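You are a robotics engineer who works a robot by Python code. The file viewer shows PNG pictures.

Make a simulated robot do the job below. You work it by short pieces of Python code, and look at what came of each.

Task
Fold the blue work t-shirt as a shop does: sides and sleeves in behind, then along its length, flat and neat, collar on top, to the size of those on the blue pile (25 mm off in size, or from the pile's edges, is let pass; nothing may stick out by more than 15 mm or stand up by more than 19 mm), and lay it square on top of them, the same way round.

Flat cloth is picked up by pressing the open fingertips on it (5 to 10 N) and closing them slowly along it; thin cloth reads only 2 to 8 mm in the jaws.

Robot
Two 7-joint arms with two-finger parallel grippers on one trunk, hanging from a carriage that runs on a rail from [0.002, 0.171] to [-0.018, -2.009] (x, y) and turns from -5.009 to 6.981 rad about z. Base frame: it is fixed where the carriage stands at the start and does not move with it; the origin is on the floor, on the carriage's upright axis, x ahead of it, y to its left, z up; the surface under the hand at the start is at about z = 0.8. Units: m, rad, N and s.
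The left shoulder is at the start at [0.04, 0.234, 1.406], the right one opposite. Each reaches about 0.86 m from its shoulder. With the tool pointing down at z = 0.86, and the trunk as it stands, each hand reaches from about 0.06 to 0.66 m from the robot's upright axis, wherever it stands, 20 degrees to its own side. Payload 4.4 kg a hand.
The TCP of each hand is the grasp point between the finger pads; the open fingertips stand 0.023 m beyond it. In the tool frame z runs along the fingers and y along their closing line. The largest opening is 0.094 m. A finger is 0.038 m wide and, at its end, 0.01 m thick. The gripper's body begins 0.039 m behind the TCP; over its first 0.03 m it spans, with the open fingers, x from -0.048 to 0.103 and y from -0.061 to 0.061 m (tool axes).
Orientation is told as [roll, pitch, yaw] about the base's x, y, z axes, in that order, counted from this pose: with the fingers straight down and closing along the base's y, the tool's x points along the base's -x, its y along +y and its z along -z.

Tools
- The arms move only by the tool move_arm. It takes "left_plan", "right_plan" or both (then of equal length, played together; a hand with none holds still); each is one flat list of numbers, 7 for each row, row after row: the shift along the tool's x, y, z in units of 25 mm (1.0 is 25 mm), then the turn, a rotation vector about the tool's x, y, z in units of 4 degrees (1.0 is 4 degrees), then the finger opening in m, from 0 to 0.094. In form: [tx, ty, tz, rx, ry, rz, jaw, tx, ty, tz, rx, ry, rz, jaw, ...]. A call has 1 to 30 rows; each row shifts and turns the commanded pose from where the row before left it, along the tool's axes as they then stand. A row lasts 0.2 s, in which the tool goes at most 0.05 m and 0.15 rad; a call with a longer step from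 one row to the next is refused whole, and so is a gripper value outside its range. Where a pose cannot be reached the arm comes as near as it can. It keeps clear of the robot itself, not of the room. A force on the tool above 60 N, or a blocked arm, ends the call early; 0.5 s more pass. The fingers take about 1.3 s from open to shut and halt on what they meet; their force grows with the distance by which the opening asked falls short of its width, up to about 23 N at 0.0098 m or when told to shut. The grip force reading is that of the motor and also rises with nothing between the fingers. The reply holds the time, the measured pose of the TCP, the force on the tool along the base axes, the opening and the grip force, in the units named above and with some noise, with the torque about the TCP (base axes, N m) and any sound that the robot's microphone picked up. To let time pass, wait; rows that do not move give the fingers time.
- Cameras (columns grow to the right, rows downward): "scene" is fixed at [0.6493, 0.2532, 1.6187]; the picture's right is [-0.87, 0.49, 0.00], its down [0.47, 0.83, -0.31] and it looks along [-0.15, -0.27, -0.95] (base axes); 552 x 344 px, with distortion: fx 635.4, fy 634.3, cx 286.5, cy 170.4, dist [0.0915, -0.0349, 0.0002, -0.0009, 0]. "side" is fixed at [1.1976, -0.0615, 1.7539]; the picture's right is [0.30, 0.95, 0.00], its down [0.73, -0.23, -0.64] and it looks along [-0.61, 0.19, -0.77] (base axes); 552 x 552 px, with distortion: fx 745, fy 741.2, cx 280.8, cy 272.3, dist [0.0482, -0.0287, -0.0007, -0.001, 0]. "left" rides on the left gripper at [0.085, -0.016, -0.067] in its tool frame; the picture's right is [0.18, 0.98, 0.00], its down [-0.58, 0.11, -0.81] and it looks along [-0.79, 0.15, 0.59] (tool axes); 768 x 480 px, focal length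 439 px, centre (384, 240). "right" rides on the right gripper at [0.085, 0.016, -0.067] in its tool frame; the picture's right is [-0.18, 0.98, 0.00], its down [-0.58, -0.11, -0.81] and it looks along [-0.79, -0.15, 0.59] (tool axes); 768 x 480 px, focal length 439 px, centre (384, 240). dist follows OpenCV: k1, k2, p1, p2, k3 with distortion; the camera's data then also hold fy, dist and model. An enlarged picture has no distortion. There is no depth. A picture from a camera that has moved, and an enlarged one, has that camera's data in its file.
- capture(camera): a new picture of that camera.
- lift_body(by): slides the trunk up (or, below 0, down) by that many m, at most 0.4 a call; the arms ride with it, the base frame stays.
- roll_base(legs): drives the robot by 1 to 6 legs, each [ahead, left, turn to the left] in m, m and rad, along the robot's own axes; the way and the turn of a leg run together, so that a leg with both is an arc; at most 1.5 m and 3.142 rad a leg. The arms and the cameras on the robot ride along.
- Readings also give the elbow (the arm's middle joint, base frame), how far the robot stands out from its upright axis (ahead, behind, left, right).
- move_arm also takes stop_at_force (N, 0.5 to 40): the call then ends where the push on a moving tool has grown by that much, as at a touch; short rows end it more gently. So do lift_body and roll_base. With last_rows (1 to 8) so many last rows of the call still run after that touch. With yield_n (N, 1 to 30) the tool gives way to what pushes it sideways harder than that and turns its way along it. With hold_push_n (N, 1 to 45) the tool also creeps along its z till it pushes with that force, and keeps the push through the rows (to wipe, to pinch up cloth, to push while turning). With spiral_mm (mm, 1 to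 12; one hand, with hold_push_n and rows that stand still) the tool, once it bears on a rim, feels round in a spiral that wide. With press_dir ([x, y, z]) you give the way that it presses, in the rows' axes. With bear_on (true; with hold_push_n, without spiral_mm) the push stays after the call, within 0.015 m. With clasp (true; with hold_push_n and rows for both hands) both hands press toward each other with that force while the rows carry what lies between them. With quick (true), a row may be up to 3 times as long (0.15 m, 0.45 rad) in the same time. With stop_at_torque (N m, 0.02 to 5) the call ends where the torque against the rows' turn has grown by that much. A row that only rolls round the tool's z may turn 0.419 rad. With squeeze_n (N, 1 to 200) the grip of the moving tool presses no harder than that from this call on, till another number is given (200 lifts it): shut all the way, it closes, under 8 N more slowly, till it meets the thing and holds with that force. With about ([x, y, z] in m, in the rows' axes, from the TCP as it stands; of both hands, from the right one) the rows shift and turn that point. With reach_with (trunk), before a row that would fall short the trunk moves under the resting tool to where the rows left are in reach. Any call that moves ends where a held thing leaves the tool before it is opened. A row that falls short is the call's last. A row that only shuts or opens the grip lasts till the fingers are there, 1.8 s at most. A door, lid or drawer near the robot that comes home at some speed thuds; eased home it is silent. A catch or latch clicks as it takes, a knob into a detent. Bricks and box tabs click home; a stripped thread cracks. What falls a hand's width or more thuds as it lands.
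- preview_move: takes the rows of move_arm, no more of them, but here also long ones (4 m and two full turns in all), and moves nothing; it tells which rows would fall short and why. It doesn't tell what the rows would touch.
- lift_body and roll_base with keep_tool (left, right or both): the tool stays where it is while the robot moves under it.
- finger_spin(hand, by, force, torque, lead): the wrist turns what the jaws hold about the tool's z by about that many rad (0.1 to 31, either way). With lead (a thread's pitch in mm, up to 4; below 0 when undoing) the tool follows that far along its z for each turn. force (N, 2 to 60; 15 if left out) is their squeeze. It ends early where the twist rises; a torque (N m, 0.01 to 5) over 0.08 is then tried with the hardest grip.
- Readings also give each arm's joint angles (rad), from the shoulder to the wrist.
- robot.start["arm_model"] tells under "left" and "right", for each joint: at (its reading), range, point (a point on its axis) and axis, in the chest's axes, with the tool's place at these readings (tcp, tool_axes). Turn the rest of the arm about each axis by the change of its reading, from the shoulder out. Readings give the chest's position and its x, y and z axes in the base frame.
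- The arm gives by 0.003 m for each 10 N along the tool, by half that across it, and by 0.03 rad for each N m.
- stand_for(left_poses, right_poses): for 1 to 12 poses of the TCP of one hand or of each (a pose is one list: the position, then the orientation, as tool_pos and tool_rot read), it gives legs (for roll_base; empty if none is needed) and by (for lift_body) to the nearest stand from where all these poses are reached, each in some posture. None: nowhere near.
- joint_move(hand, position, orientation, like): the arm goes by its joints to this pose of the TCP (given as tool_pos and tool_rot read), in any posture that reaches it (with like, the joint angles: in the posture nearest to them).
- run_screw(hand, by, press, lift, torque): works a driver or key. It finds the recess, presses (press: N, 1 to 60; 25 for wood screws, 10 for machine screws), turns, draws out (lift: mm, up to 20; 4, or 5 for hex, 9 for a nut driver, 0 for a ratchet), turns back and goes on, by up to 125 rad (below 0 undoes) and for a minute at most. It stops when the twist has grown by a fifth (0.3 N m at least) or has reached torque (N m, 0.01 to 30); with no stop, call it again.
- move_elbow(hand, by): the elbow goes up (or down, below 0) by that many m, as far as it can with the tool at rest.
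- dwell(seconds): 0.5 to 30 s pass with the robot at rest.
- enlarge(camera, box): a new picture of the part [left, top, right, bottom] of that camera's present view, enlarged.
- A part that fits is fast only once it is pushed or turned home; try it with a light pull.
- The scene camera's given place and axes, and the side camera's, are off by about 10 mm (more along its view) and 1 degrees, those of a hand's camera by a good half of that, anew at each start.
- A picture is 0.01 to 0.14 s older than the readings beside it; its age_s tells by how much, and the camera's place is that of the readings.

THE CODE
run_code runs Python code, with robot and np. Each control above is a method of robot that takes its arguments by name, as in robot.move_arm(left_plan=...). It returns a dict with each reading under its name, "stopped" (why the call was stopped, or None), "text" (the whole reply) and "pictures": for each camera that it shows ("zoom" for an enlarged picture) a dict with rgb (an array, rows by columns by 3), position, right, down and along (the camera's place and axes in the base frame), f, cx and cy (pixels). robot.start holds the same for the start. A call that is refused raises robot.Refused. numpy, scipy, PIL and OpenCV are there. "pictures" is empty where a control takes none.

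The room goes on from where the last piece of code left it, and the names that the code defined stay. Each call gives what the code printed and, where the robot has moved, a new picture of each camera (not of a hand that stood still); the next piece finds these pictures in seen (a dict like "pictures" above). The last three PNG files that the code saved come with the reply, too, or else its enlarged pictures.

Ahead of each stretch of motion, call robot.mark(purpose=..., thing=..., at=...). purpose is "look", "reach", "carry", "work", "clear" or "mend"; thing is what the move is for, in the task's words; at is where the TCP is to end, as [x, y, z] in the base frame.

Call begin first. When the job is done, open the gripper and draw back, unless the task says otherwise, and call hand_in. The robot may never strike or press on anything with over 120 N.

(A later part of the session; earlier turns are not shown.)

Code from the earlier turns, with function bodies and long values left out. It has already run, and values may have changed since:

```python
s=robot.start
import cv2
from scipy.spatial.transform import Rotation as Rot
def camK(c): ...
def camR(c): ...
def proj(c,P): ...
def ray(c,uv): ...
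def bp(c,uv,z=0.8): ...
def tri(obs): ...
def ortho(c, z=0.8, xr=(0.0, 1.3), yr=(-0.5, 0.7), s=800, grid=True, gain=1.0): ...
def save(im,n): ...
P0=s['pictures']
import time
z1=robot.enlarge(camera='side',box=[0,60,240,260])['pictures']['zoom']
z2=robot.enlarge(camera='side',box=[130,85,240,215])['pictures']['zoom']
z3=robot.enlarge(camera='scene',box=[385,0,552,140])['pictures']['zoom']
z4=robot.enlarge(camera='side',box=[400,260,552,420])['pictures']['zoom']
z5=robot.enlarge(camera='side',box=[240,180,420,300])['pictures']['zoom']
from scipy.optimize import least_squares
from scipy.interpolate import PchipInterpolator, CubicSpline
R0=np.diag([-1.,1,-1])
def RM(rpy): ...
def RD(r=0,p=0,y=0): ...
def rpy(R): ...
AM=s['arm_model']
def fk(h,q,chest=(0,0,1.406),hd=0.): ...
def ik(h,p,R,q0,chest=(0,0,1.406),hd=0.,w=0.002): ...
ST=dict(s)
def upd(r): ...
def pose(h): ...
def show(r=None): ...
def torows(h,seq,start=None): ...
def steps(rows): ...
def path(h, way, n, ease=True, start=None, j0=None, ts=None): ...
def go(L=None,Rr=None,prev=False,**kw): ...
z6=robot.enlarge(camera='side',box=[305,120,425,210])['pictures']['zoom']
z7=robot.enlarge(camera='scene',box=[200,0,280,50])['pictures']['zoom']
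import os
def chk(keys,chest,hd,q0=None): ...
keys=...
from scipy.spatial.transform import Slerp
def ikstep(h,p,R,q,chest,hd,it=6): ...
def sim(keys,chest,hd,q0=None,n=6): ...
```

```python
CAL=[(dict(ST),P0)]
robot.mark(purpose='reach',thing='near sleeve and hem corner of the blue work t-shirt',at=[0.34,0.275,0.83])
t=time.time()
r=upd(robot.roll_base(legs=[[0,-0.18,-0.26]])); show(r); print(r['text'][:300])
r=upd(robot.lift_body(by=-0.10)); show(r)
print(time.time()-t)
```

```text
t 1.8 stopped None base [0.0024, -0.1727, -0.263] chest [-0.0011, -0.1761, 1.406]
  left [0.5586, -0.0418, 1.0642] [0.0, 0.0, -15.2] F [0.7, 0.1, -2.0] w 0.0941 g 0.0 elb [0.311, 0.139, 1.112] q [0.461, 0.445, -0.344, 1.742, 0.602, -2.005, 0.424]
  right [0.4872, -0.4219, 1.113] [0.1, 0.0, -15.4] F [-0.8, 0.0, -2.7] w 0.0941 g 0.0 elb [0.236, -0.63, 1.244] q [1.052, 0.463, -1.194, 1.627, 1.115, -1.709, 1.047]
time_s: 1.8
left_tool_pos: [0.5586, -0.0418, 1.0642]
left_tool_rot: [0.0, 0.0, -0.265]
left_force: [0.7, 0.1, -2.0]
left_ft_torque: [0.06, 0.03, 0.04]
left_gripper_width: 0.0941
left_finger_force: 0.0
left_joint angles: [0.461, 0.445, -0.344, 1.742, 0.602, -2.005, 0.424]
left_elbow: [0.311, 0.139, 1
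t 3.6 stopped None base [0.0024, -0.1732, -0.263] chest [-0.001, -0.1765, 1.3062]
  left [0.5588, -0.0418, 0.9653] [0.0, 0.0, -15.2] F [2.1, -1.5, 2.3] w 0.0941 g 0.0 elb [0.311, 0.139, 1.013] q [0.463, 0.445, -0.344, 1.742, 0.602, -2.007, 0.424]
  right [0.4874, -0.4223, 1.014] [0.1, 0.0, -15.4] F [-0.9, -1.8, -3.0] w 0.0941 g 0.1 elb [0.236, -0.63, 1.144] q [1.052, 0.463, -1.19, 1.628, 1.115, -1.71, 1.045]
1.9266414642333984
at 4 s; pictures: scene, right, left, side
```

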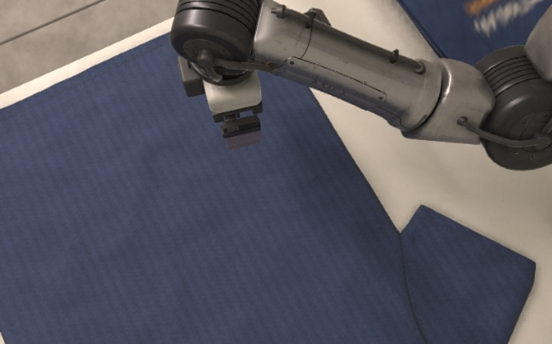

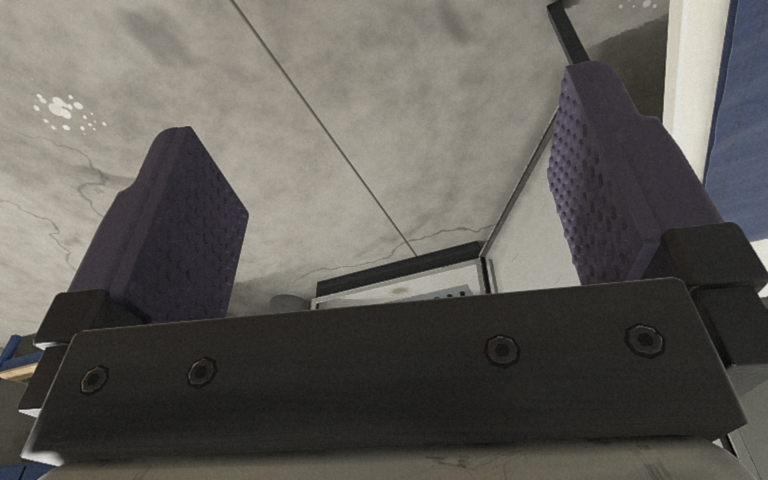

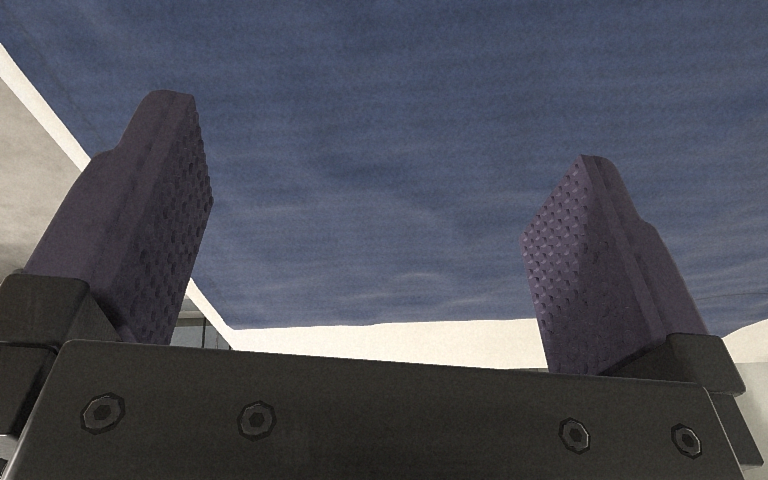

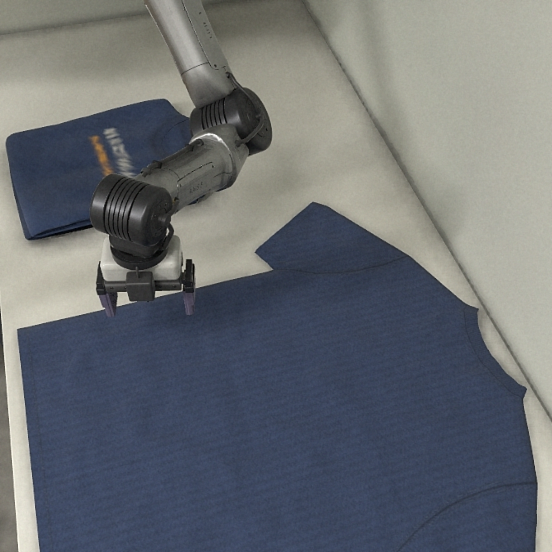

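```python
CAL.append((dict(ST),seen))
def zoom(cam,box): return robot.enlarge(camera=cam,box=[int(b) for b in box])['pictures']['zoom']
zp=zoom('side',[0,85,180,265])
zl=zoom('side',[90,230,210,350])
zs=zoom('scene',[170,70,310,160])
def fingerpts(st,h):
    p=np.array(st[h+'_tool_pos']);R=RM(st[h+'_tool_rot']);w=st[h+'_gripper_width']/2
    out=[]
    for sg in(-1,1):
        out.append([p+R@np.array([x,sg*y,0.023]) for x,y in((-.019,w),(.019,w),(.019,w+.01),(-.019,w+.01))]+[p+R@np.array([x,sg*w,-0.02]) for x in(-.019,.019)])
    return np.array(out)
def drawf(c,st,hands=('left','right'),sc=1):
    im=cv2.resize(c['rgb'],None,fx=sc,fy=sc,interpolation=cv2.INTER_CUBIC)
    im=np.clip(im*1.4,0,255).astype(np.uint8)
    for h in hands:
        for f in fingerpts(st,h):
            uv=(proj(c,f)+0.5)*sc-0.5
            if np.isfinite(uv).all():
                u=np.round(uv).astype(np.int32)
                cv2.polylines(im,[u[:4]],True,(255,0,0),1);cv2.line(im,tuple(u[0]),tuple(u[4]),(0,255,0),1);cv2.line(im,tuple(u[1]),tuple(u[5]),(0,255,0),1)
    return im
save(np.hstack([drawf(zl,ST),drawf(z6,CAL[0][0]),drawf(z1,CAL[0][0])]),'a.png')
save(np.hstack([drawf(zs,ST)[:347],drawf(z7,CAL[0][0])[:347]]),'b.png')
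save(np.hstack([ortho(zp,0.835,(-0.1,0.35),(-0.3,0.2),1600,gain=1.4),ortho(z1,0.835,(-0.1,0.35),(-0.3,0.2),1600,gain=1.4)]),'c.png')
```

```text
at 4 s; pictures: a.png, b.png, c.png
```

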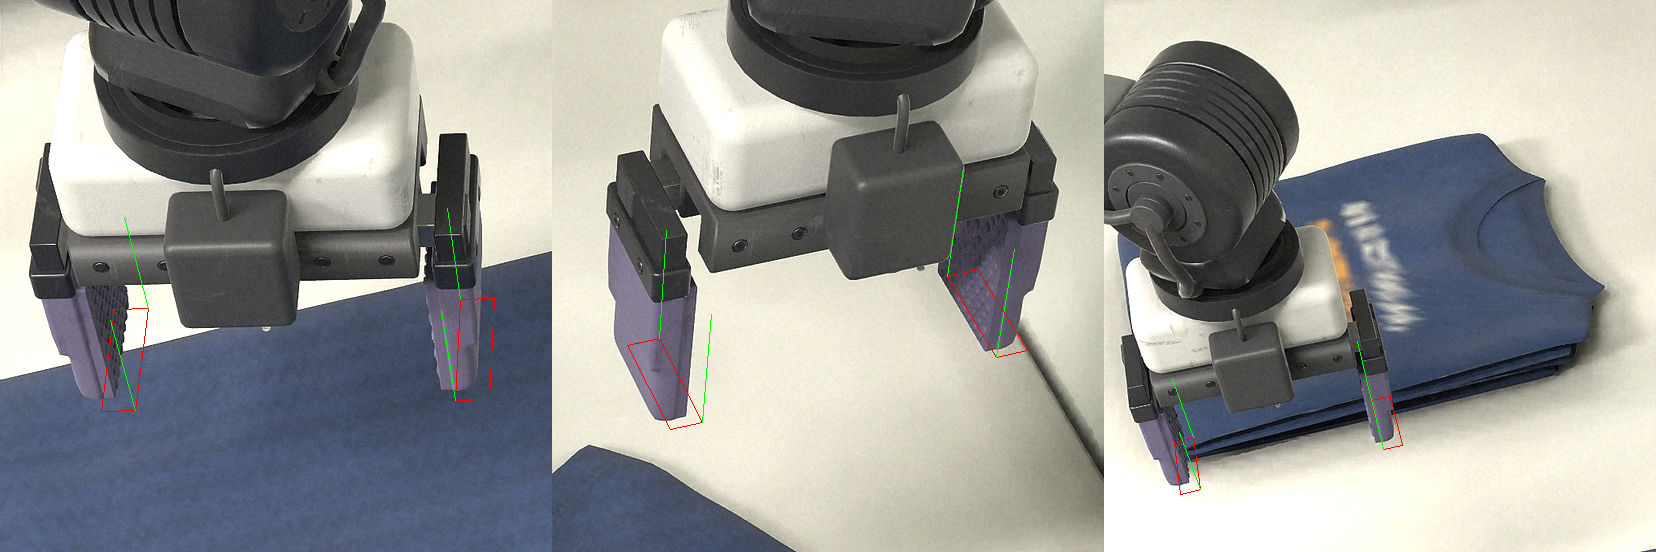

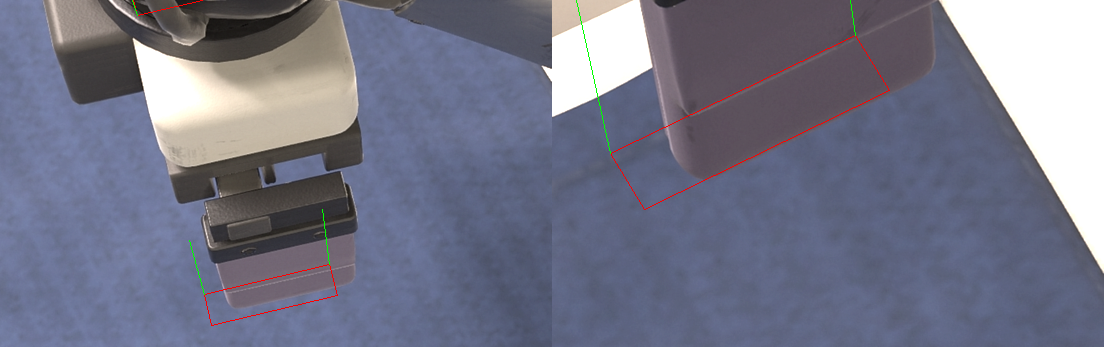

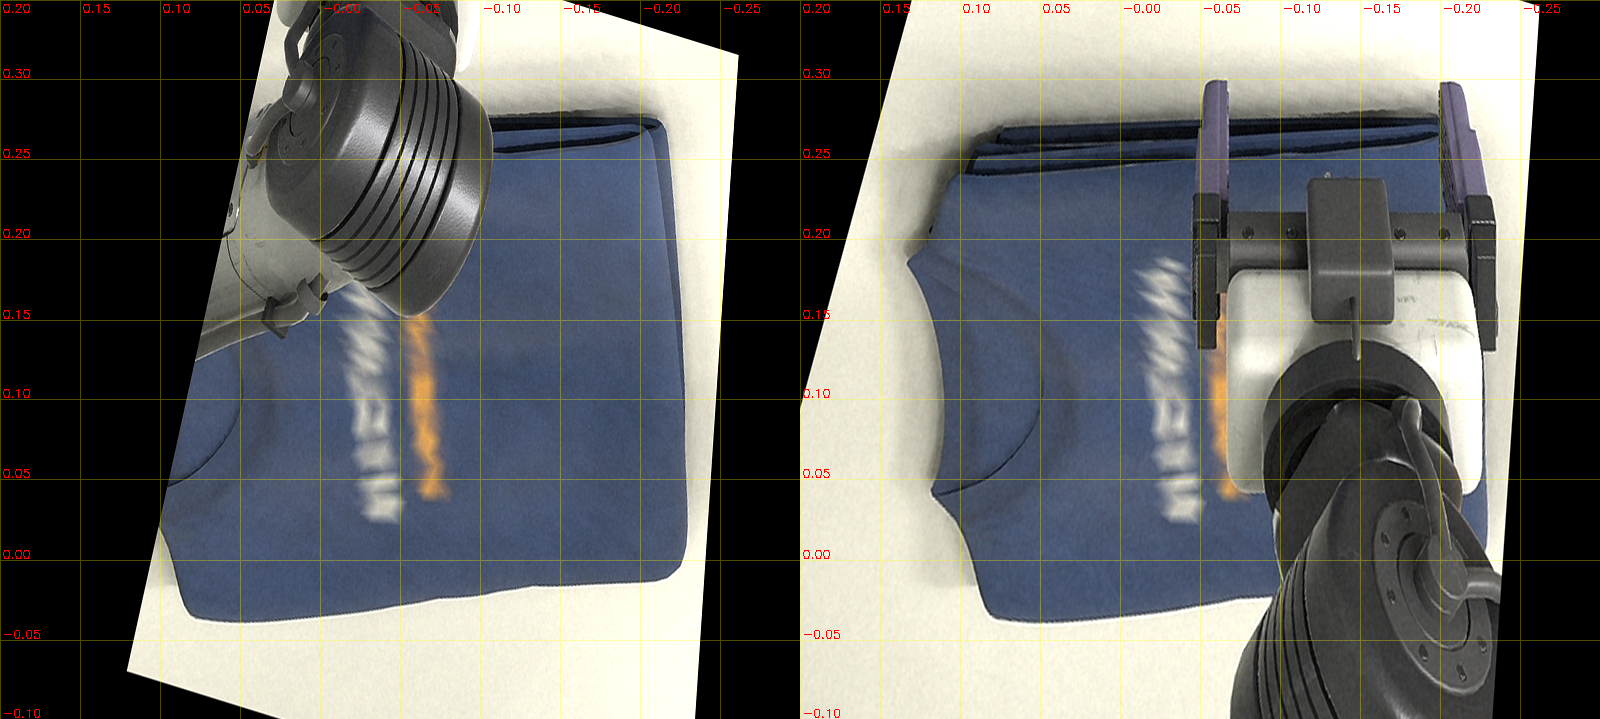

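```python
L=path('left',[((0.38,0.22,0.92),RD(0,0,-3),0.056),((0.345,0.277,0.852),RD(0,0,0),0.05)],13)
Rr=path('right',[((0.462,-0.235,0.92),RD(0,-16,-3),0.056),((0.458,-0.205,0.858),RD(0,-20,0),0.05)],13)
go(L,Rr,prev=True)
r=go(L,Rr)
```

```text
{'left_plan': (np.float64(0.0389), np.float64(0.027), 13), 'right_plan': (np.float64(0.0267), np.float64(0.045), 13)}
every row is in reach
{'left_plan': (np.float64(0.0389), np.float64(0.027), 13), 'right_plan': (np.float64(0.0267), np.float64(0.045), 13)}
t 6.6 stopped None base [0.0024, -0.1732, -0.263] chest [-0.0012, -0.1765, 1.3065]
  left [0.3438, 0.277, 0.8508] [-0.1, -0.1, 0.1] F [0.7, -0.8, 0.0] w 0.051 g 0.1 elb [0.076, 0.3869, 1.166] q [-0.845, 1.056, 0.258, 1.936, 0.972, -1.134, 0.48]
  right [0.4569, -0.2044, 0.8564] [-0.1, -19.9, 0.2] F [0.4, -1.6, -2.8] w 0.0499 g 0.1 elb [0.247, -0.488, 1.058] q [0.843, 0.087, -1.531, 1.48, 0.527, -1.347, 1.192]
at 7 s; pictures: scene, right, left, side
```

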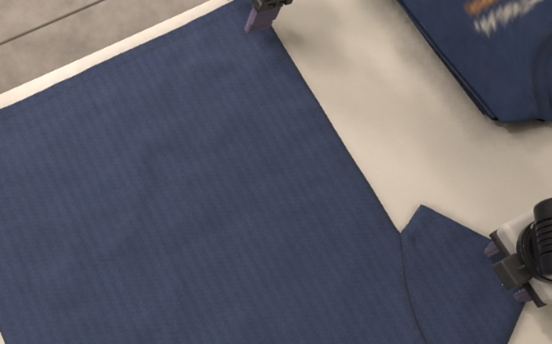

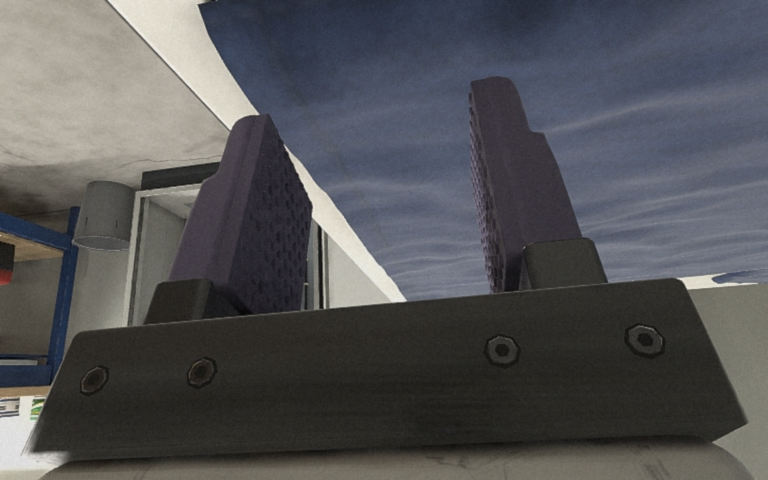

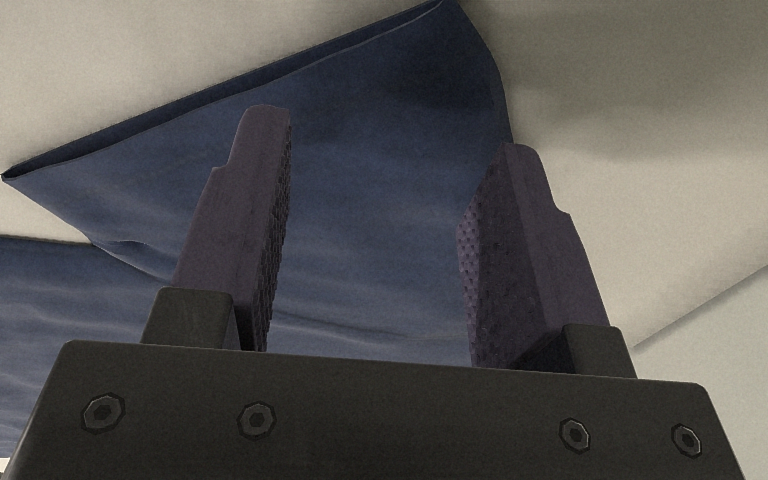

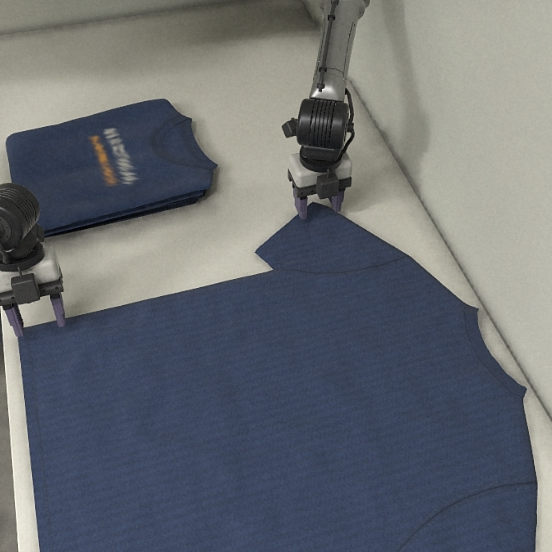

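```python
CAL.append((dict(ST),seen)); P2=seen
def foot(im,st,h,xr,yr,sc):
    for f in fingerpts(st,h):
        u=np.c_[(yr[1]-f[:4,1])*sc,(xr[1]-f[:4,0])*sc].round().astype(np.int32)
        cv2.polylines(im,[u],True,(255,0,0),1)
    return im
xr,yr=(0.27,0.55),(0.12,0.5)
a=foot(ortho(seen['left'],0.803,xr,yr,2000,gain=1.4),ST,'left',xr,yr,2000)
xr,yr=(0.39,0.67),(-0.32,0.0)
b=foot(ortho(seen['right'],0.803,xr,yr,2000,gain=1.4),ST,'right',xr,yr,2000)
save(np.hstack([a,b]),'a.png')
zl2=zoom('side',[270,150,370,250]); zr2=zoom('side',[0,265,100,365]); 
zs2=zoom('scene',[420,200,552,332]); zs3=zoom('scene',[220,0,320,62])
save(np.hstack([drawf(zl2,ST),drawf(zr2,ST)]),'b.png')
save(np.vstack([drawf(zs2,ST),drawf(zs3,ST)]),'c.png')
print(ST['stands out'])
```

```text
[0.48, 0.15, 0.64, 0.3]
at 7 s; pictures: a.png, b.png, c.png
```

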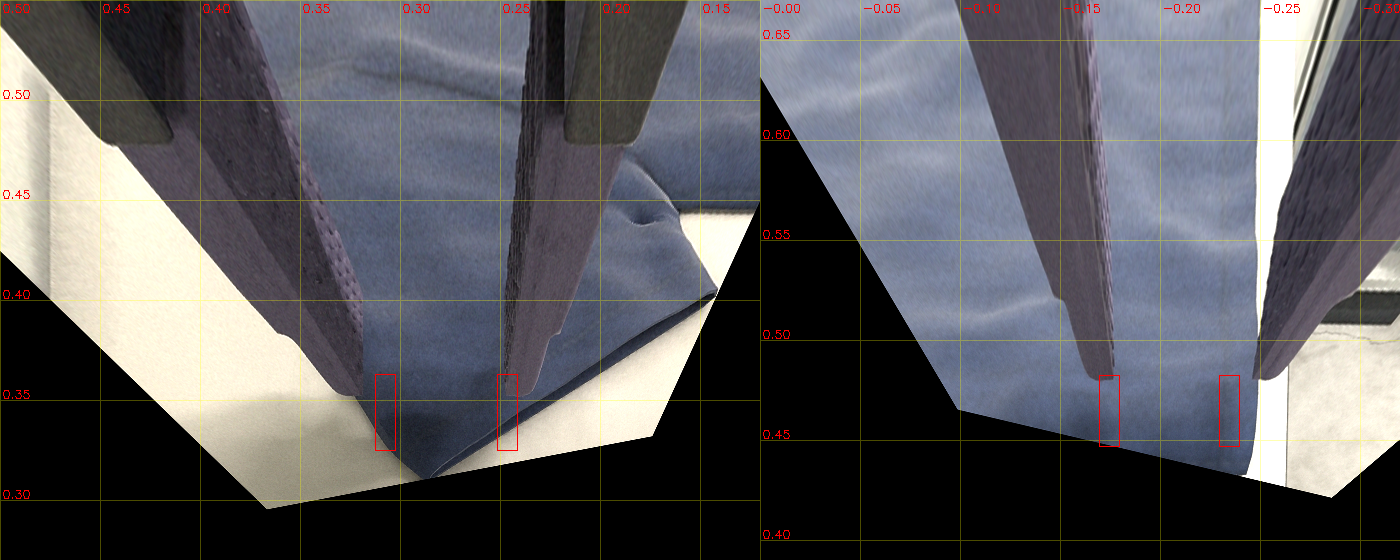

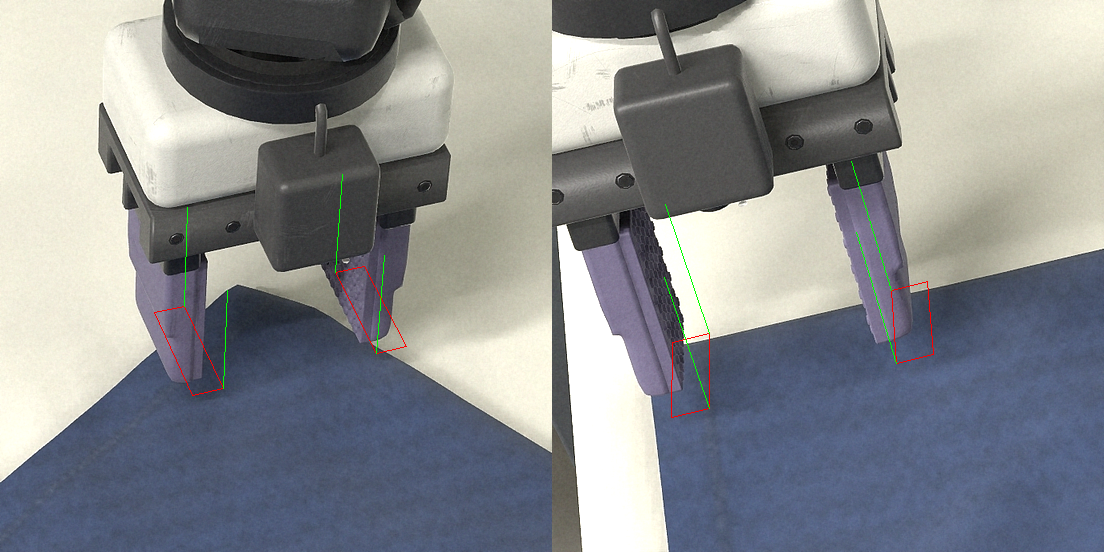

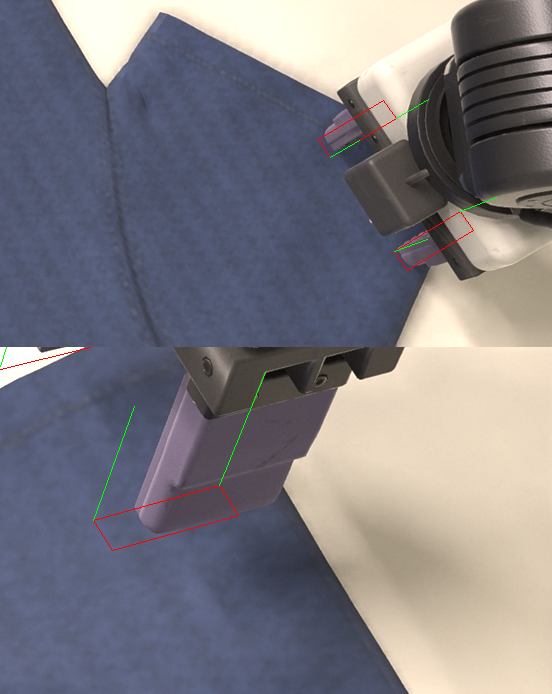

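```python
COR={k:np.zeros(6) for k in('side','scene','left','right')}
def fix(c,name,cor=None):
    v=(cor or COR)[name]; R=camR(c); d=dict(c)
    R2=Rot.from_rotvec(v[3:]).as_matrix()@R
    d['position']=np.array(c['position'])+R.T@v[:3]; d['right'],d['down'],d['along']=R2
    return d
S0,S1,S2=CAL[0][0],CAL[1][0],CAL[2][0]; P1=CAL[1][1]
FO=[('side',zl,S1,'left',0,0,(119,401)),('side',zl,S1,'left',1,0,(440,391)),
('side',z6,S0,'left',0,0,(136,418)),('side',z6,S0,'left',1,0,(433,352)),
('side',z1,S0,'right',0,0,(88,484)),('side',z1,S0,'right',1,0,(271,443)),
('side',zl2,S2,'left',0,0,(202,379)),('side',zl2,S2,'left',1,0,(358,345)),
('side',zr2,S2,'right',0,0,(132,390)),('side',zr2,S2,'right',1,0,(323,345)),
('scene',zs,S1,'left',1,3,(229,310)),('scene',zs,S1,'left',1,2,(357,280)),
('scene',z7,S0,'right',1,3,(135,187)),('scene',z7,S0,'right',1,2,(387,68)),
('scene',zs3,S2,'right',1,3,(149,190)),('scene',zs3,S2,'right',1,2,(279,156)),
('left',P2['left'],S2,'left',0,1,(293,106)),('left',P2['left'],S2,'left',1,1,(503,141)),('left',P0['left'],S0,'left',0,1,(196,91)),('left',P0['left'],S0,'left',1,1,(578,153)),
('right',P2['right'],S2,'right',0,1,(270,112)),('right',P2['right'],S2,'right',1,1,(469,79)),('right',P0['right'],S0,'right',0,1,(190,125)),('right',P0['right'],S0,'right',1,1,(564,64))]
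TIE={'armpit':[('side',z5,(101,367)),('scene',zs2,(107,89)),('left',P2['left'],(91,243))],
'slow':[('side',z5,(45,314)),('scene',zs2,(161,13)),('left',P2['left'],(1,177))],
'stip':[('side',z5,(224,158)),('left',P2['left'],(443,-1))],
'neck1':[('side',z4,(287,168)),('left',P0['left'],(571,92))],
'neck2':[('side',z4,(450,440)),('left',P0['left'],(499,207))],
'fhem':[('right',P0['right'],(338,233)),('left',P1['left'],(232,329))],
'nhem':[('side',P0['side'],(17.5,328.5)),('right',P2['right'],(199,4))],
'farm':[('left',P0['left'],(245,264))],'ftip':[('left',P0['left'],(320,318))],'flow':[('left',P0['left'],(233,283))]}
PT={'pneck':[('side',z2,(414,340)),('scene',z3,(510,302))],'pcorn':[('side',z2,(380,437)),('scene',z3,(380,302))]}
names=list(COR); tn=list(TIE)+list(PT); ALL={**TIE,**PT}
def unpack(x): return {k:x[6*i:6*i+6] for i,k in enumerate(names)},x[24],x[25:].reshape(-1,3)
def res(x,verbose=False):
    cor,zt,X=unpack(x); e=[]
    for k in names:
        sg=1 if k in('side','scene') else .55
        e+=list(cor[k]/(np.array([.006,.006,.01,.01,.01,.01])*sg))
    e.append((zt-0.803)/0.004)
    for nm,c,st,h,f,i,uv in FO:
        P=fingerpts(st,h)[f,i]; d=np.linalg.norm(P-c['position']); r_=(proj(fix(c,nm,cor),P)[0]-uv)/c['f']*d
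        e+=list(r_/0.001)
        if verbose: print(nm,h,(r_*1000).round(1))
    for j,k in enumerate(tn):
        if k in TIE: e.append((X[j,2]-zt)/0.002)
        for nm,c,uv in ALL[k]:
            d=np.linalg.norm(X[j]-c['position']); r_=(proj(fix(c,nm,cor),X[j])[0]-uv)/c['f']*d
            e+=list(r_/0.0015)
            if verbose: print(k,nm,(r_*1000).round(1))
    return np.array(e)
x0=np.r_[np.zeros(24),0.803,np.concatenate([bp(ALL[k][0][1],ALL[k][0][2],0.803 if k in TIE else .83)[0] for k in tn])]
sol=least_squares(res,x0,loss='soft_l1',x_scale=0.01); cor,zt,X=unpack(sol.x); res(sol.x,True)
COR=cor
print(zt,{k:(v[:3].round(4),np.degrees(v[3:]).round(2)) for k,v in cor.items()})
for k,p in zip(tn,X): print(k,p.round(4))
```

```text
side left [-0.3 -0.7]
side left [-0.2 -0.1]
side left [ 0.3 -0.5]
side left [-0.6  0.1]
side right [-0.  -0.6]
side right [0.2 0.5]
side left [ 0.9 -0.2]
side left [ 0.1 -0.2]
side right [0.5 0.6]
side right [-0.4  0.7]
scene left [0.8 0.1]
scene left [0.  0.6]
scene right [ 0.4 -0.3]
scene right [-0.6  0.1]
scene right [ 0.  -0.2]
scene right [-0.9 -0.2]
left left [0.  0.2]
left left [-0.7 -0.6]
left left [-0.   0.4]
left left [ 0.2 -0.3]
right right [ 0.1 -0.2]
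right right [-0.1  0.1]
right right [ 0.  -0.3]
right right [0.1 0.1]
armpit side [-1.5 -0.1]
armpit scene [ 0.4 -1.9]
armpit left [2.7 1.4]
slow side [0.4 0.6]
slow scene [0.2 0.8]
slow left [-0.6 -0.3]
stip side [0.3 0.2]
stip left [-0.2 -0.2]
neck1 side [0.1 0.1]
neck1 left [-0.  -0.2]
neck2 side [-0.4  0.4]
neck2 left [0.5 0.1]
fhem right [0.3 0.4]
fhem left [-0.3 -0.5]
nhem side [ 0.6 -0.1]
nhem right [-0.5  0.4]
farm left [-0. -0.]
ftip left [-0. -0.]
flow left [-0.  0.]
pneck side [-0.3 -0.2]
pneck scene [-0.   0.3]
pcorn side [-0.3 -0.2]
pcorn scene [-0.   0.4]
0.8036025795355765 {'side': (array([-0.002 , -0.0017,  0.0003]), array([ 0.22, -0.36,  0.3 ])), 'scene': (array([ 0.0014,  0.0031, -0.0039]), array([0.04, 0.53, 0.71])), 'left': (array([-0.0001, -0.0056,  0.002 ]), array([-0.27, -0.26,  0.13])), 'right': (array([ 0.0007,  0.0016, -0.0008]), array([ 0.24, -0.15,  0.  ]))}
armpit [0.4343 0.1668 0.8019]
slow [0.3922 0.1493 0.8043]
stip [0.3051 0.2833 0.8041]
neck1 [0.61   0.4581 0.8039]
neck2 [0.7622 0.4576 0.8039]
fhem [ 0.9347 -0.2493  0.8038]
nhem [ 0.4352 -0.2439  0.803 ]
farm [0.9354 0.17   0.8036]
ftip [1.0769 0.28   0.8036]
flow [0.9892 0.1502 0.8036]
pneck [0.1797 0.1393 0.8212]
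pcorn [0.249  0.108  0.8355]
at 7 s; pictures: none, as the robot has not moved
```

```python
robot.mark(purpose='reach',thing='near sleeve and hem corner of the blue work t-shirt',at=[0.35,0.277,0.826])
r=upd(robot.roll_base(legs=[[0.0104,-0.0386,0]],keep_tool='both')); show(r)
L=path('left',[((0.35,0.277,0.831),RD(0,0,0),0.05)],3,j0=0.05)
Rr=path('right',[((0.457,-0.203,0.836),RD(0,-20,0),0.05)],3,j0=0.05)
r=go(L,Rr)
still=lambda j,n: [0,0,0,0,0,0,j]*n
r=upd(robot.move_arm(left_plan=still(0.05,5),right_plan=still(0.05,5),hold_push_n=7)); show(r); print(r['text'][-400:])
```

```text
t 8.1 stopped None base [-0.0022, -0.2132, -0.262] chest [-0.0021, -0.2149, 1.3064]
  left [0.3445, 0.2782, 0.8507] [-0.1, -0.1, 0.1] F [0.4, -0.4, 0.3] w 0.051 g 0.1 elb [0.07, 0.352, 1.175] q [-0.902, 1.059, 0.339, 1.848, 1.047, -1.094, 0.36]
  right [0.4573, -0.2032, 0.8566] [0.0, -19.9, 0.2] F [-0.8, -4.1, -2.3] w 0.0499 g 0.0 elb [0.252, -0.49, 1.055] q [0.831, -0.01, -1.529, 1.4, 0.508, -1.36, 1.204]
{'left_plan': (np.float64(0.0084), np.float64(0.001), 3), 'right_plan': (np.float64(0.0084), np.float64(0.001), 3)}
t 9.2 stopped None base [-0.0022, -0.2133, -0.262] chest [-0.0023, -0.2151, 1.3065]
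  left [0.3493, 0.2769, 0.8311] [-0.1, -0.1, 0.1] F [-0.7, 0.6, -0.7] w 0.051 g 0.0 elb [0.079, 0.347, 1.163] q [-0.819, 1.056, 0.243, 1.791, 1.031, -1.07, 0.353]
  right [0.4563, -0.2028, 0.8359] [0.0, -19.9, 0.2] F [-1.3, -3.7, -2.0] w 0.0499 g 0.0 elb [0.246, -0.484, 1.048] q [0.805, -0.021, -1.539, 1.346, 0.487, -1.314, 1.196]
t 11.1 stopped None base [-0.0022, -0.2133, -0.262] chest [-0.0018, -0.215, 1.3064]
  left [0.3508, 0.2768, 0.8254] [-0.1, 0.1, 0.0] F [0.8, 1.4, 6.1] w 0.051 g 0.1 elb [0.081, 0.346, 1.159] q [-0.794, 1.054, 0.216, 1.773, 1.03, -1.066, 0.344]
  right [0.4608, -0.2025, 0.8301] [-0.2, -19.8, 0.3] F [-4.9, -2.7, 6.7] w 0.0499 g 0.1 elb [0.246, -0.48, 1.047] q [0.801, -0.031, -1.539, 1.312, 0.485, -1.297, 1.182]
 1.047]
left joints allow a turn about the tool's z of: [3.665, -5.236]
right joints allow a turn about the tool's z of: [2.094, -4.887]
trunk travel left (down, up): [-0.443, 0.327]
robot x, y, heading: [-0.0022, -0.2133, -0.262]
stands out: [0.48, 0.14, 0.65, 0.29]
chest position: [-0.0018, -0.215, 1.3064]
chest axes: [[0.9651, -0.2617, 0.0004], [0.2617, 0.9651, 0.0003], [-0.0005, -0.0002, 1.0]]
at 11 s; pictures: scene, right, left, side
```

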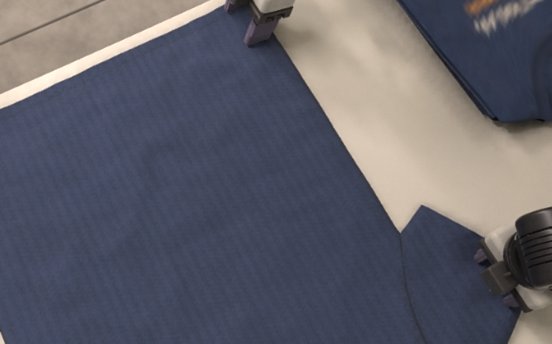

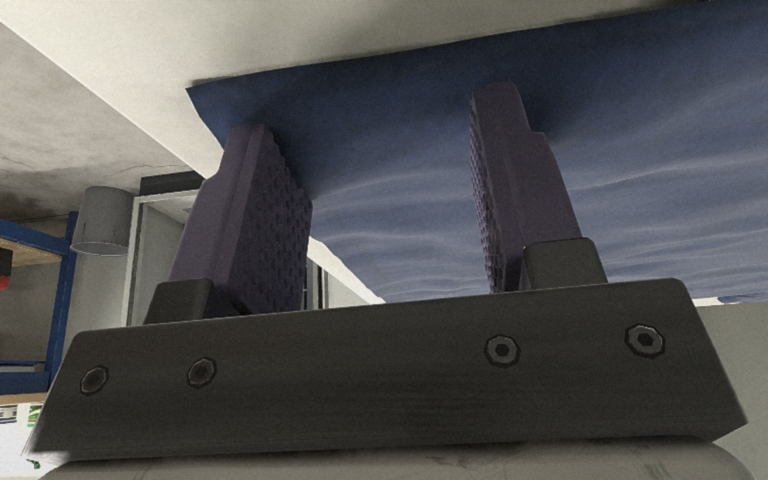

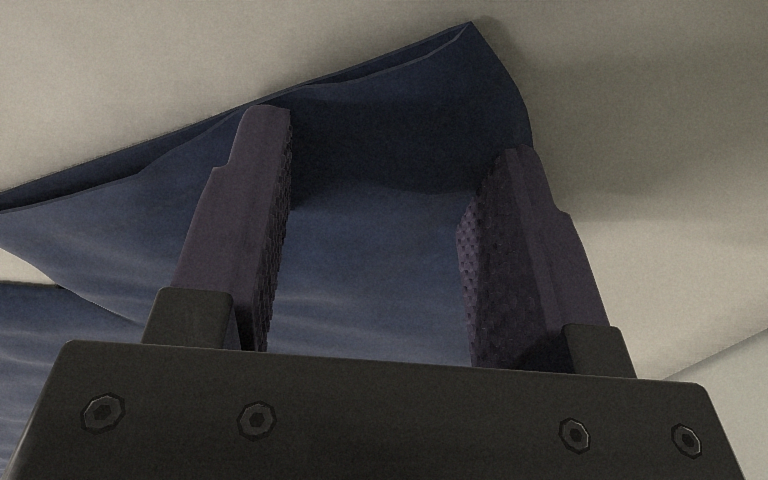

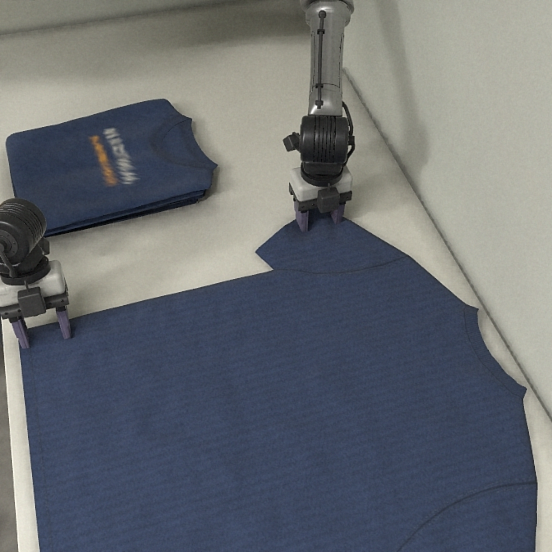

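```python
js=[0.044,0.038,0.032,0.026,0.02,0.014,0.0,0.0,0.0]
lp=[];rp=[]
for i,j in enumerate(js):
    lp+=[0,0,0,0,0,0,j]; rp+=[0,0.12 if i<7 else 0,0,0,0,0,j]
r=upd(robot.move_arm(left_plan=lp,right_plan=rp,hold_push_n=7)); show(r)
```

```text
t 13.1 stopped None base [-0.0022, -0.2133, -0.262] chest [-0.0016, -0.2151, 1.3065]
  left [0.352, 0.2766, 0.8255] [-0.2, 0.1, -0.3] F [0.0, 1.5, 5.8] w 0.0057 g 2.4 elb [0.082, 0.346, 1.1591] q [-0.792, 1.056, 0.215, 1.772, 1.031, -1.066, 0.34]
  right [0.4619, -0.1819, 0.8302] [-0.1, -19.9, 0.2] F [-3.1, -4.0, 7.5] w 0.0039 g 23.5 elb [0.247, -0.46, 1.047] q [0.792, -0.086, -1.538, 1.262, 0.475, -1.295, 1.185]
at 13 s; pictures: scene, right, left, side
```

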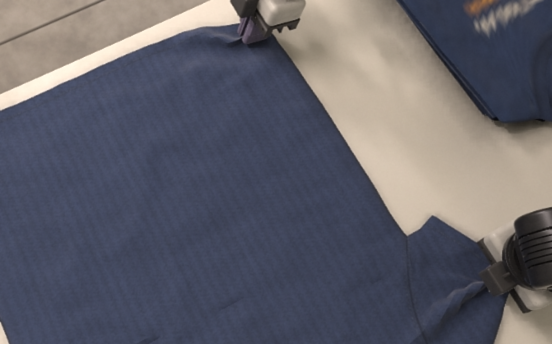

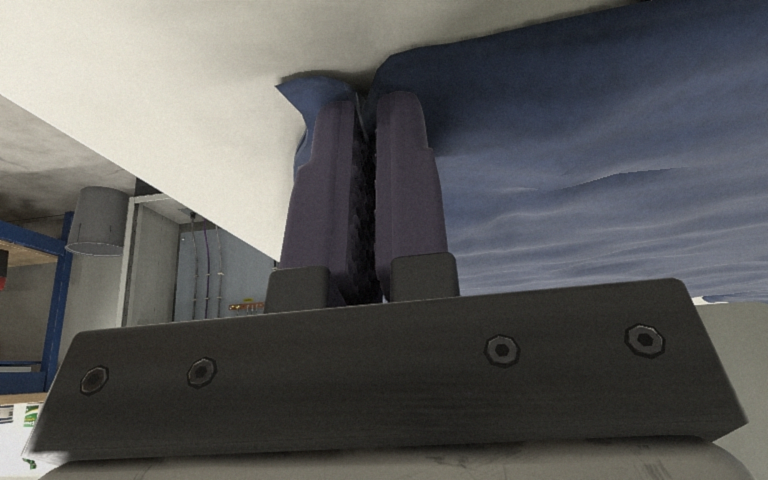

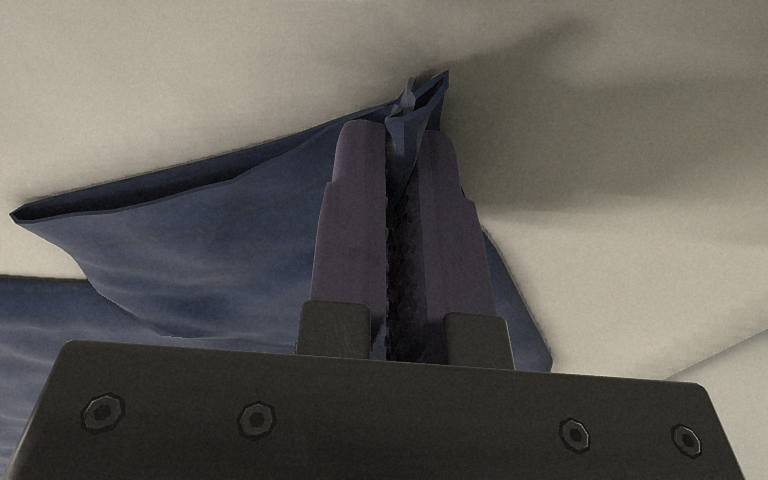

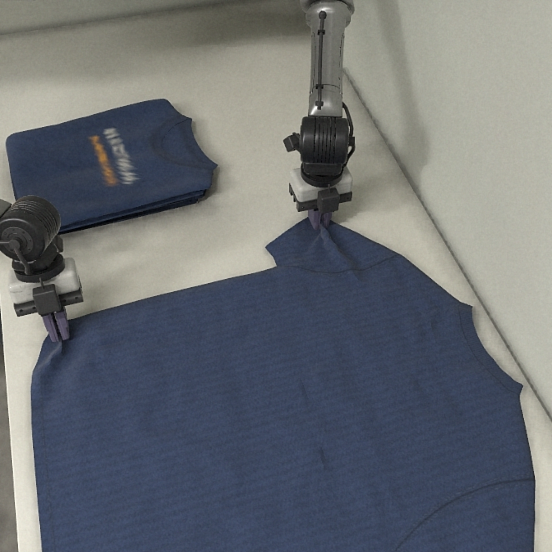

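```python
def Z(cam,box): return fix(zoom(cam,box),cam)
def br(im,g=1.5): return np.clip(im.astype(float)*g,0,255).astype(np.uint8)
def top(pics=None,z=0.804,xr=(0.15,1.0),yr=(-0.35,0.52),sc=1000,gain=1.35):
    pics=pics or seen
    return np.hstack([ortho(fix(pics[k],k),z,xr,yr,sc,gain=gain) for k in('side','scene')])
a=Z('side',[255,185,385,315]);b=Z('side',[0,290,120,410])
save(br(np.hstack([a['rgb'],b['rgb']])),'a.png')
save(top(),'b.png')
```

```text
at 13 s; pictures: a.png, b.png
```

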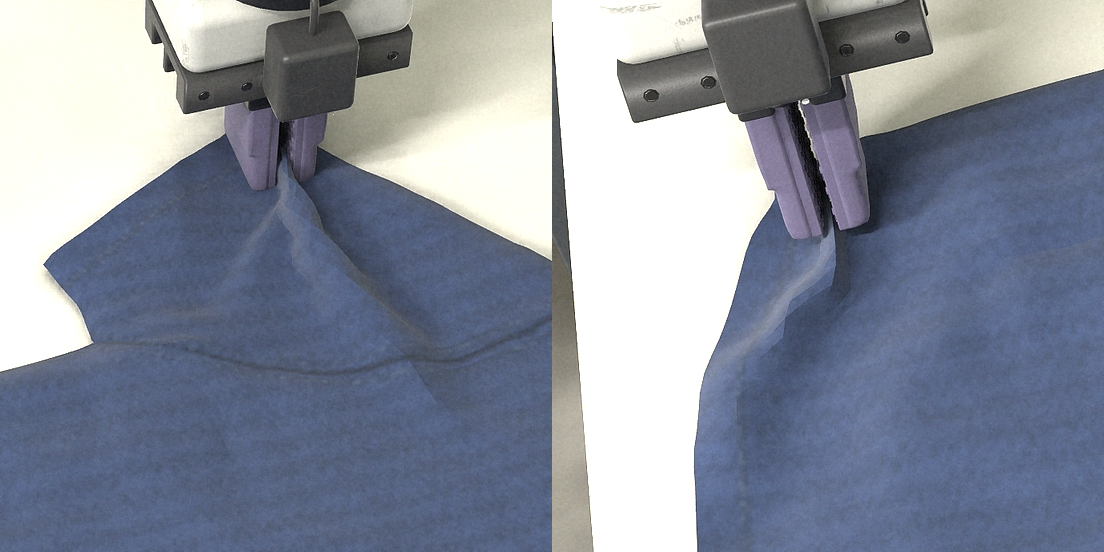

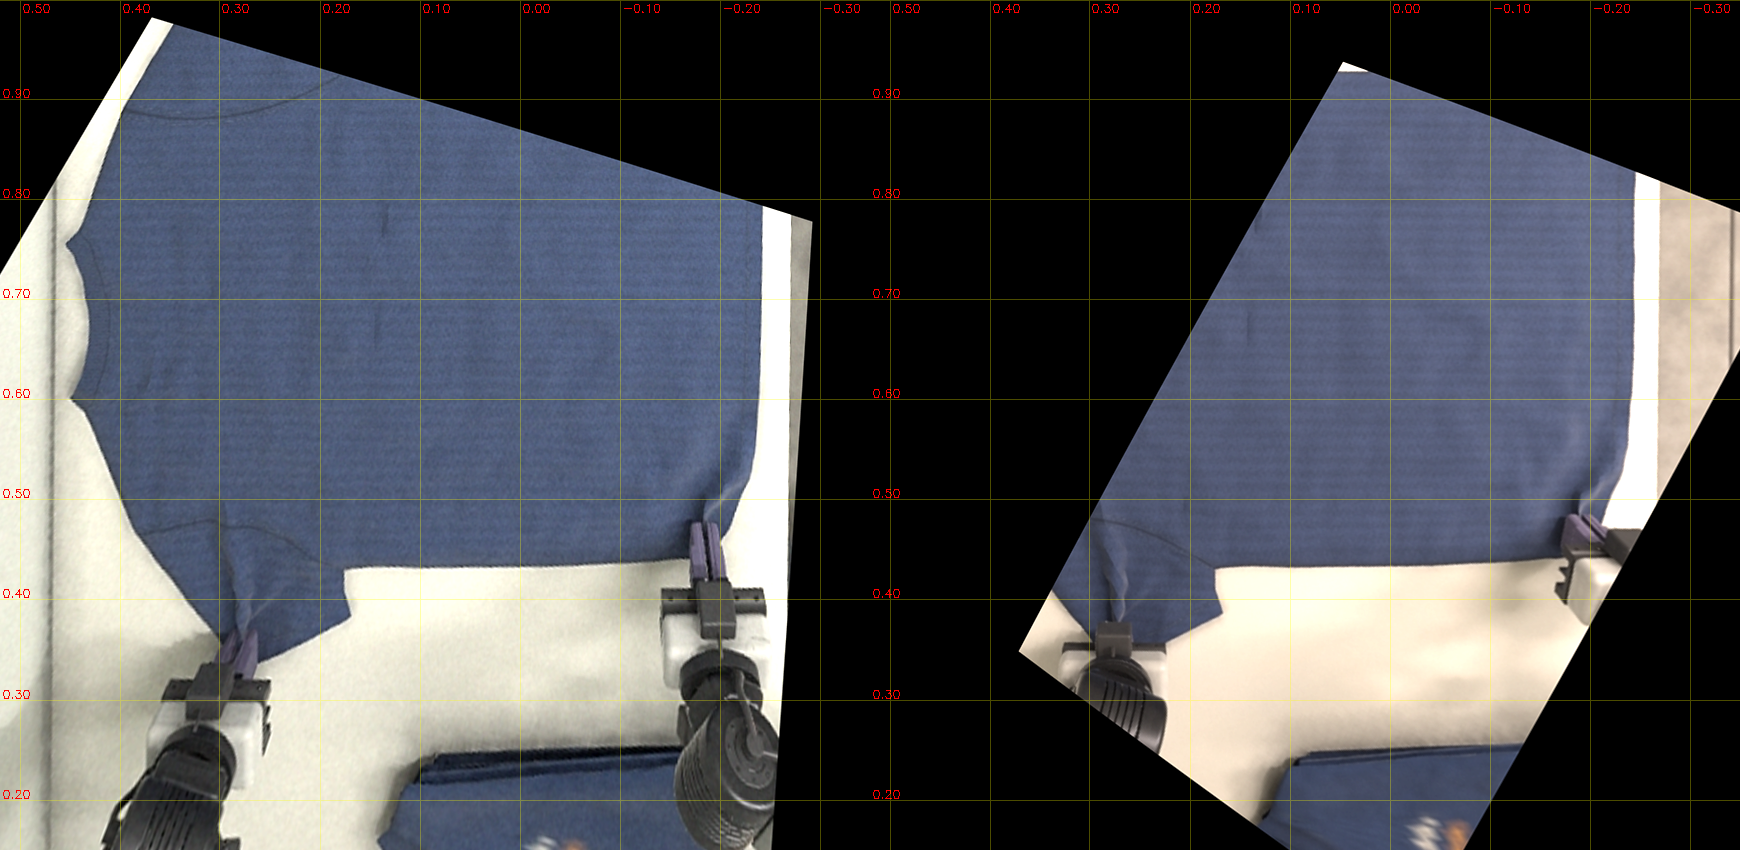

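```python
robot.mark(purpose='work',thing='blue work t-shirt: draw it nearer by its near side',at=[0.14,0.268,0.90])
L=path('left',[((0.335,0.275,0.865),RD(0,0,0),0),((0.26,0.271,0.895),RD(0,0,0),0),((0.14,0.268,0.90),RD(0,0,0),0)],15,j0=0)
Rr=path('right',[((0.445,-0.186,0.87),RD(0,-20,0),0),((0.37,-0.193,0.90),RD(0,-15,0),0),((0.25,-0.197,0.905),RD(0,-8,0),0)],15,j0=0)
p=go(L,Rr,prev=True)
if 'every row' in p['text']: r=go(L,Rr)
```

```text
{'left_plan': (np.float64(0.022), np.float64(0.002), 15), 'right_plan': (np.float64(0.0221), np.float64(0.022), 15)}
every row is in reach
{'left_plan': (np.float64(0.022), np.float64(0.002), 15), 'right_plan': (np.float64(0.0221), np.float64(0.022), 15)}
t 16.8 stopped None base [-0.0022, -0.2133, -0.262] chest [-0.0022, -0.2151, 1.3061]
  left [0.1374, 0.2671, 0.8977] [0.3, -0.2, 0.2] F [1.8, -1.6, -1.1] w 0.0039 g 23.1 elb [-0.164, 0.138, 1.073] q [-0.941, 0.105, 0.941, 2.238, 0.757, -1.593, -0.333]
  right [0.248, -0.1971, 0.9009] [-0.1, -8.2, -0.2] F [-2.5, 0.0, -2.0] w 0.0039 g 23.1 elb [0.191, -0.517, 1.005] q [0.646, 0.101, -1.593, 2.0, 0.52, -1.812, 1.492]
at 17 s; pictures: scene, right, left, side
```

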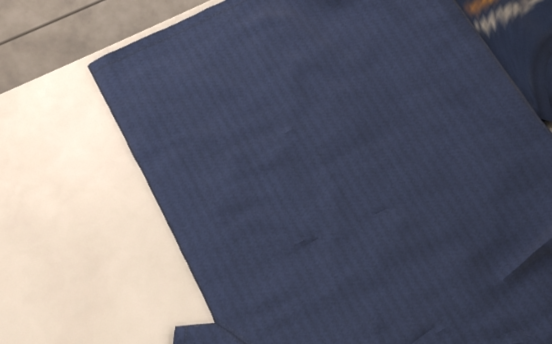

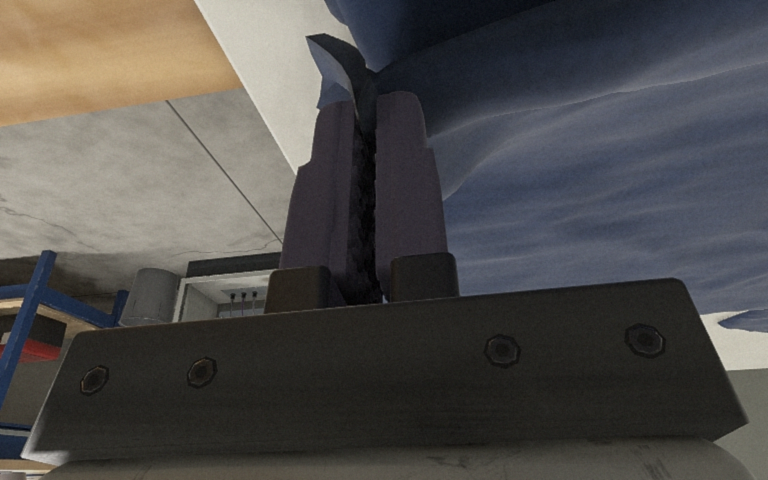

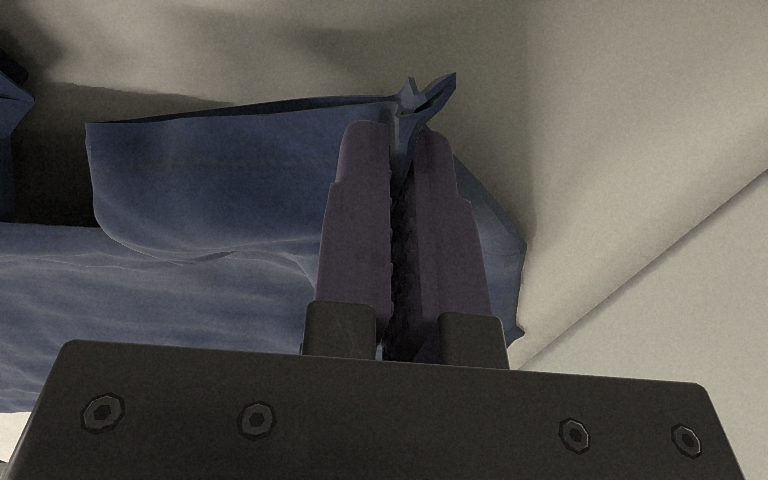

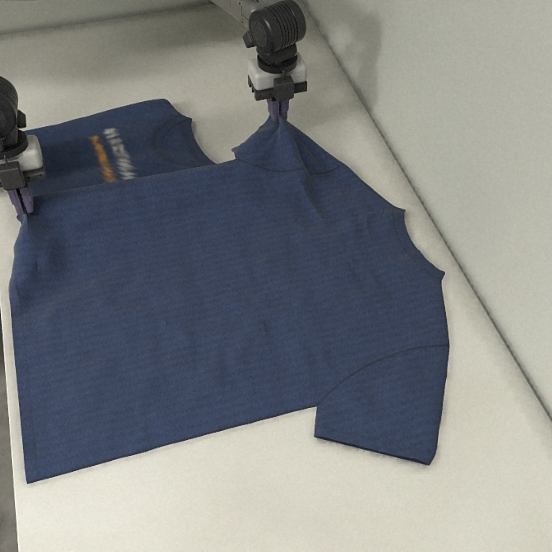

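```python
save(top(xr=(0.05,0.9)),'b.png')
c=fix(seen['side'],'side')
print(bp(c,[(27,483),(317,406),(314,437),(429,464),(404,209),(445,272),(449,345),(10,285)],0.804).round(3))
```

```text
[[ 0.697 -0.253  0.804]
 [ 0.701  0.154  0.804]
 [ 0.746  0.134  0.804]
 [ 0.83   0.27   0.804]
 [ 0.369  0.433  0.804]
 [ 0.525  0.439  0.804]
 [ 0.66   0.382  0.804]
 [ 0.344 -0.249  0.804]]
at 17 s; pictures: b.png
```

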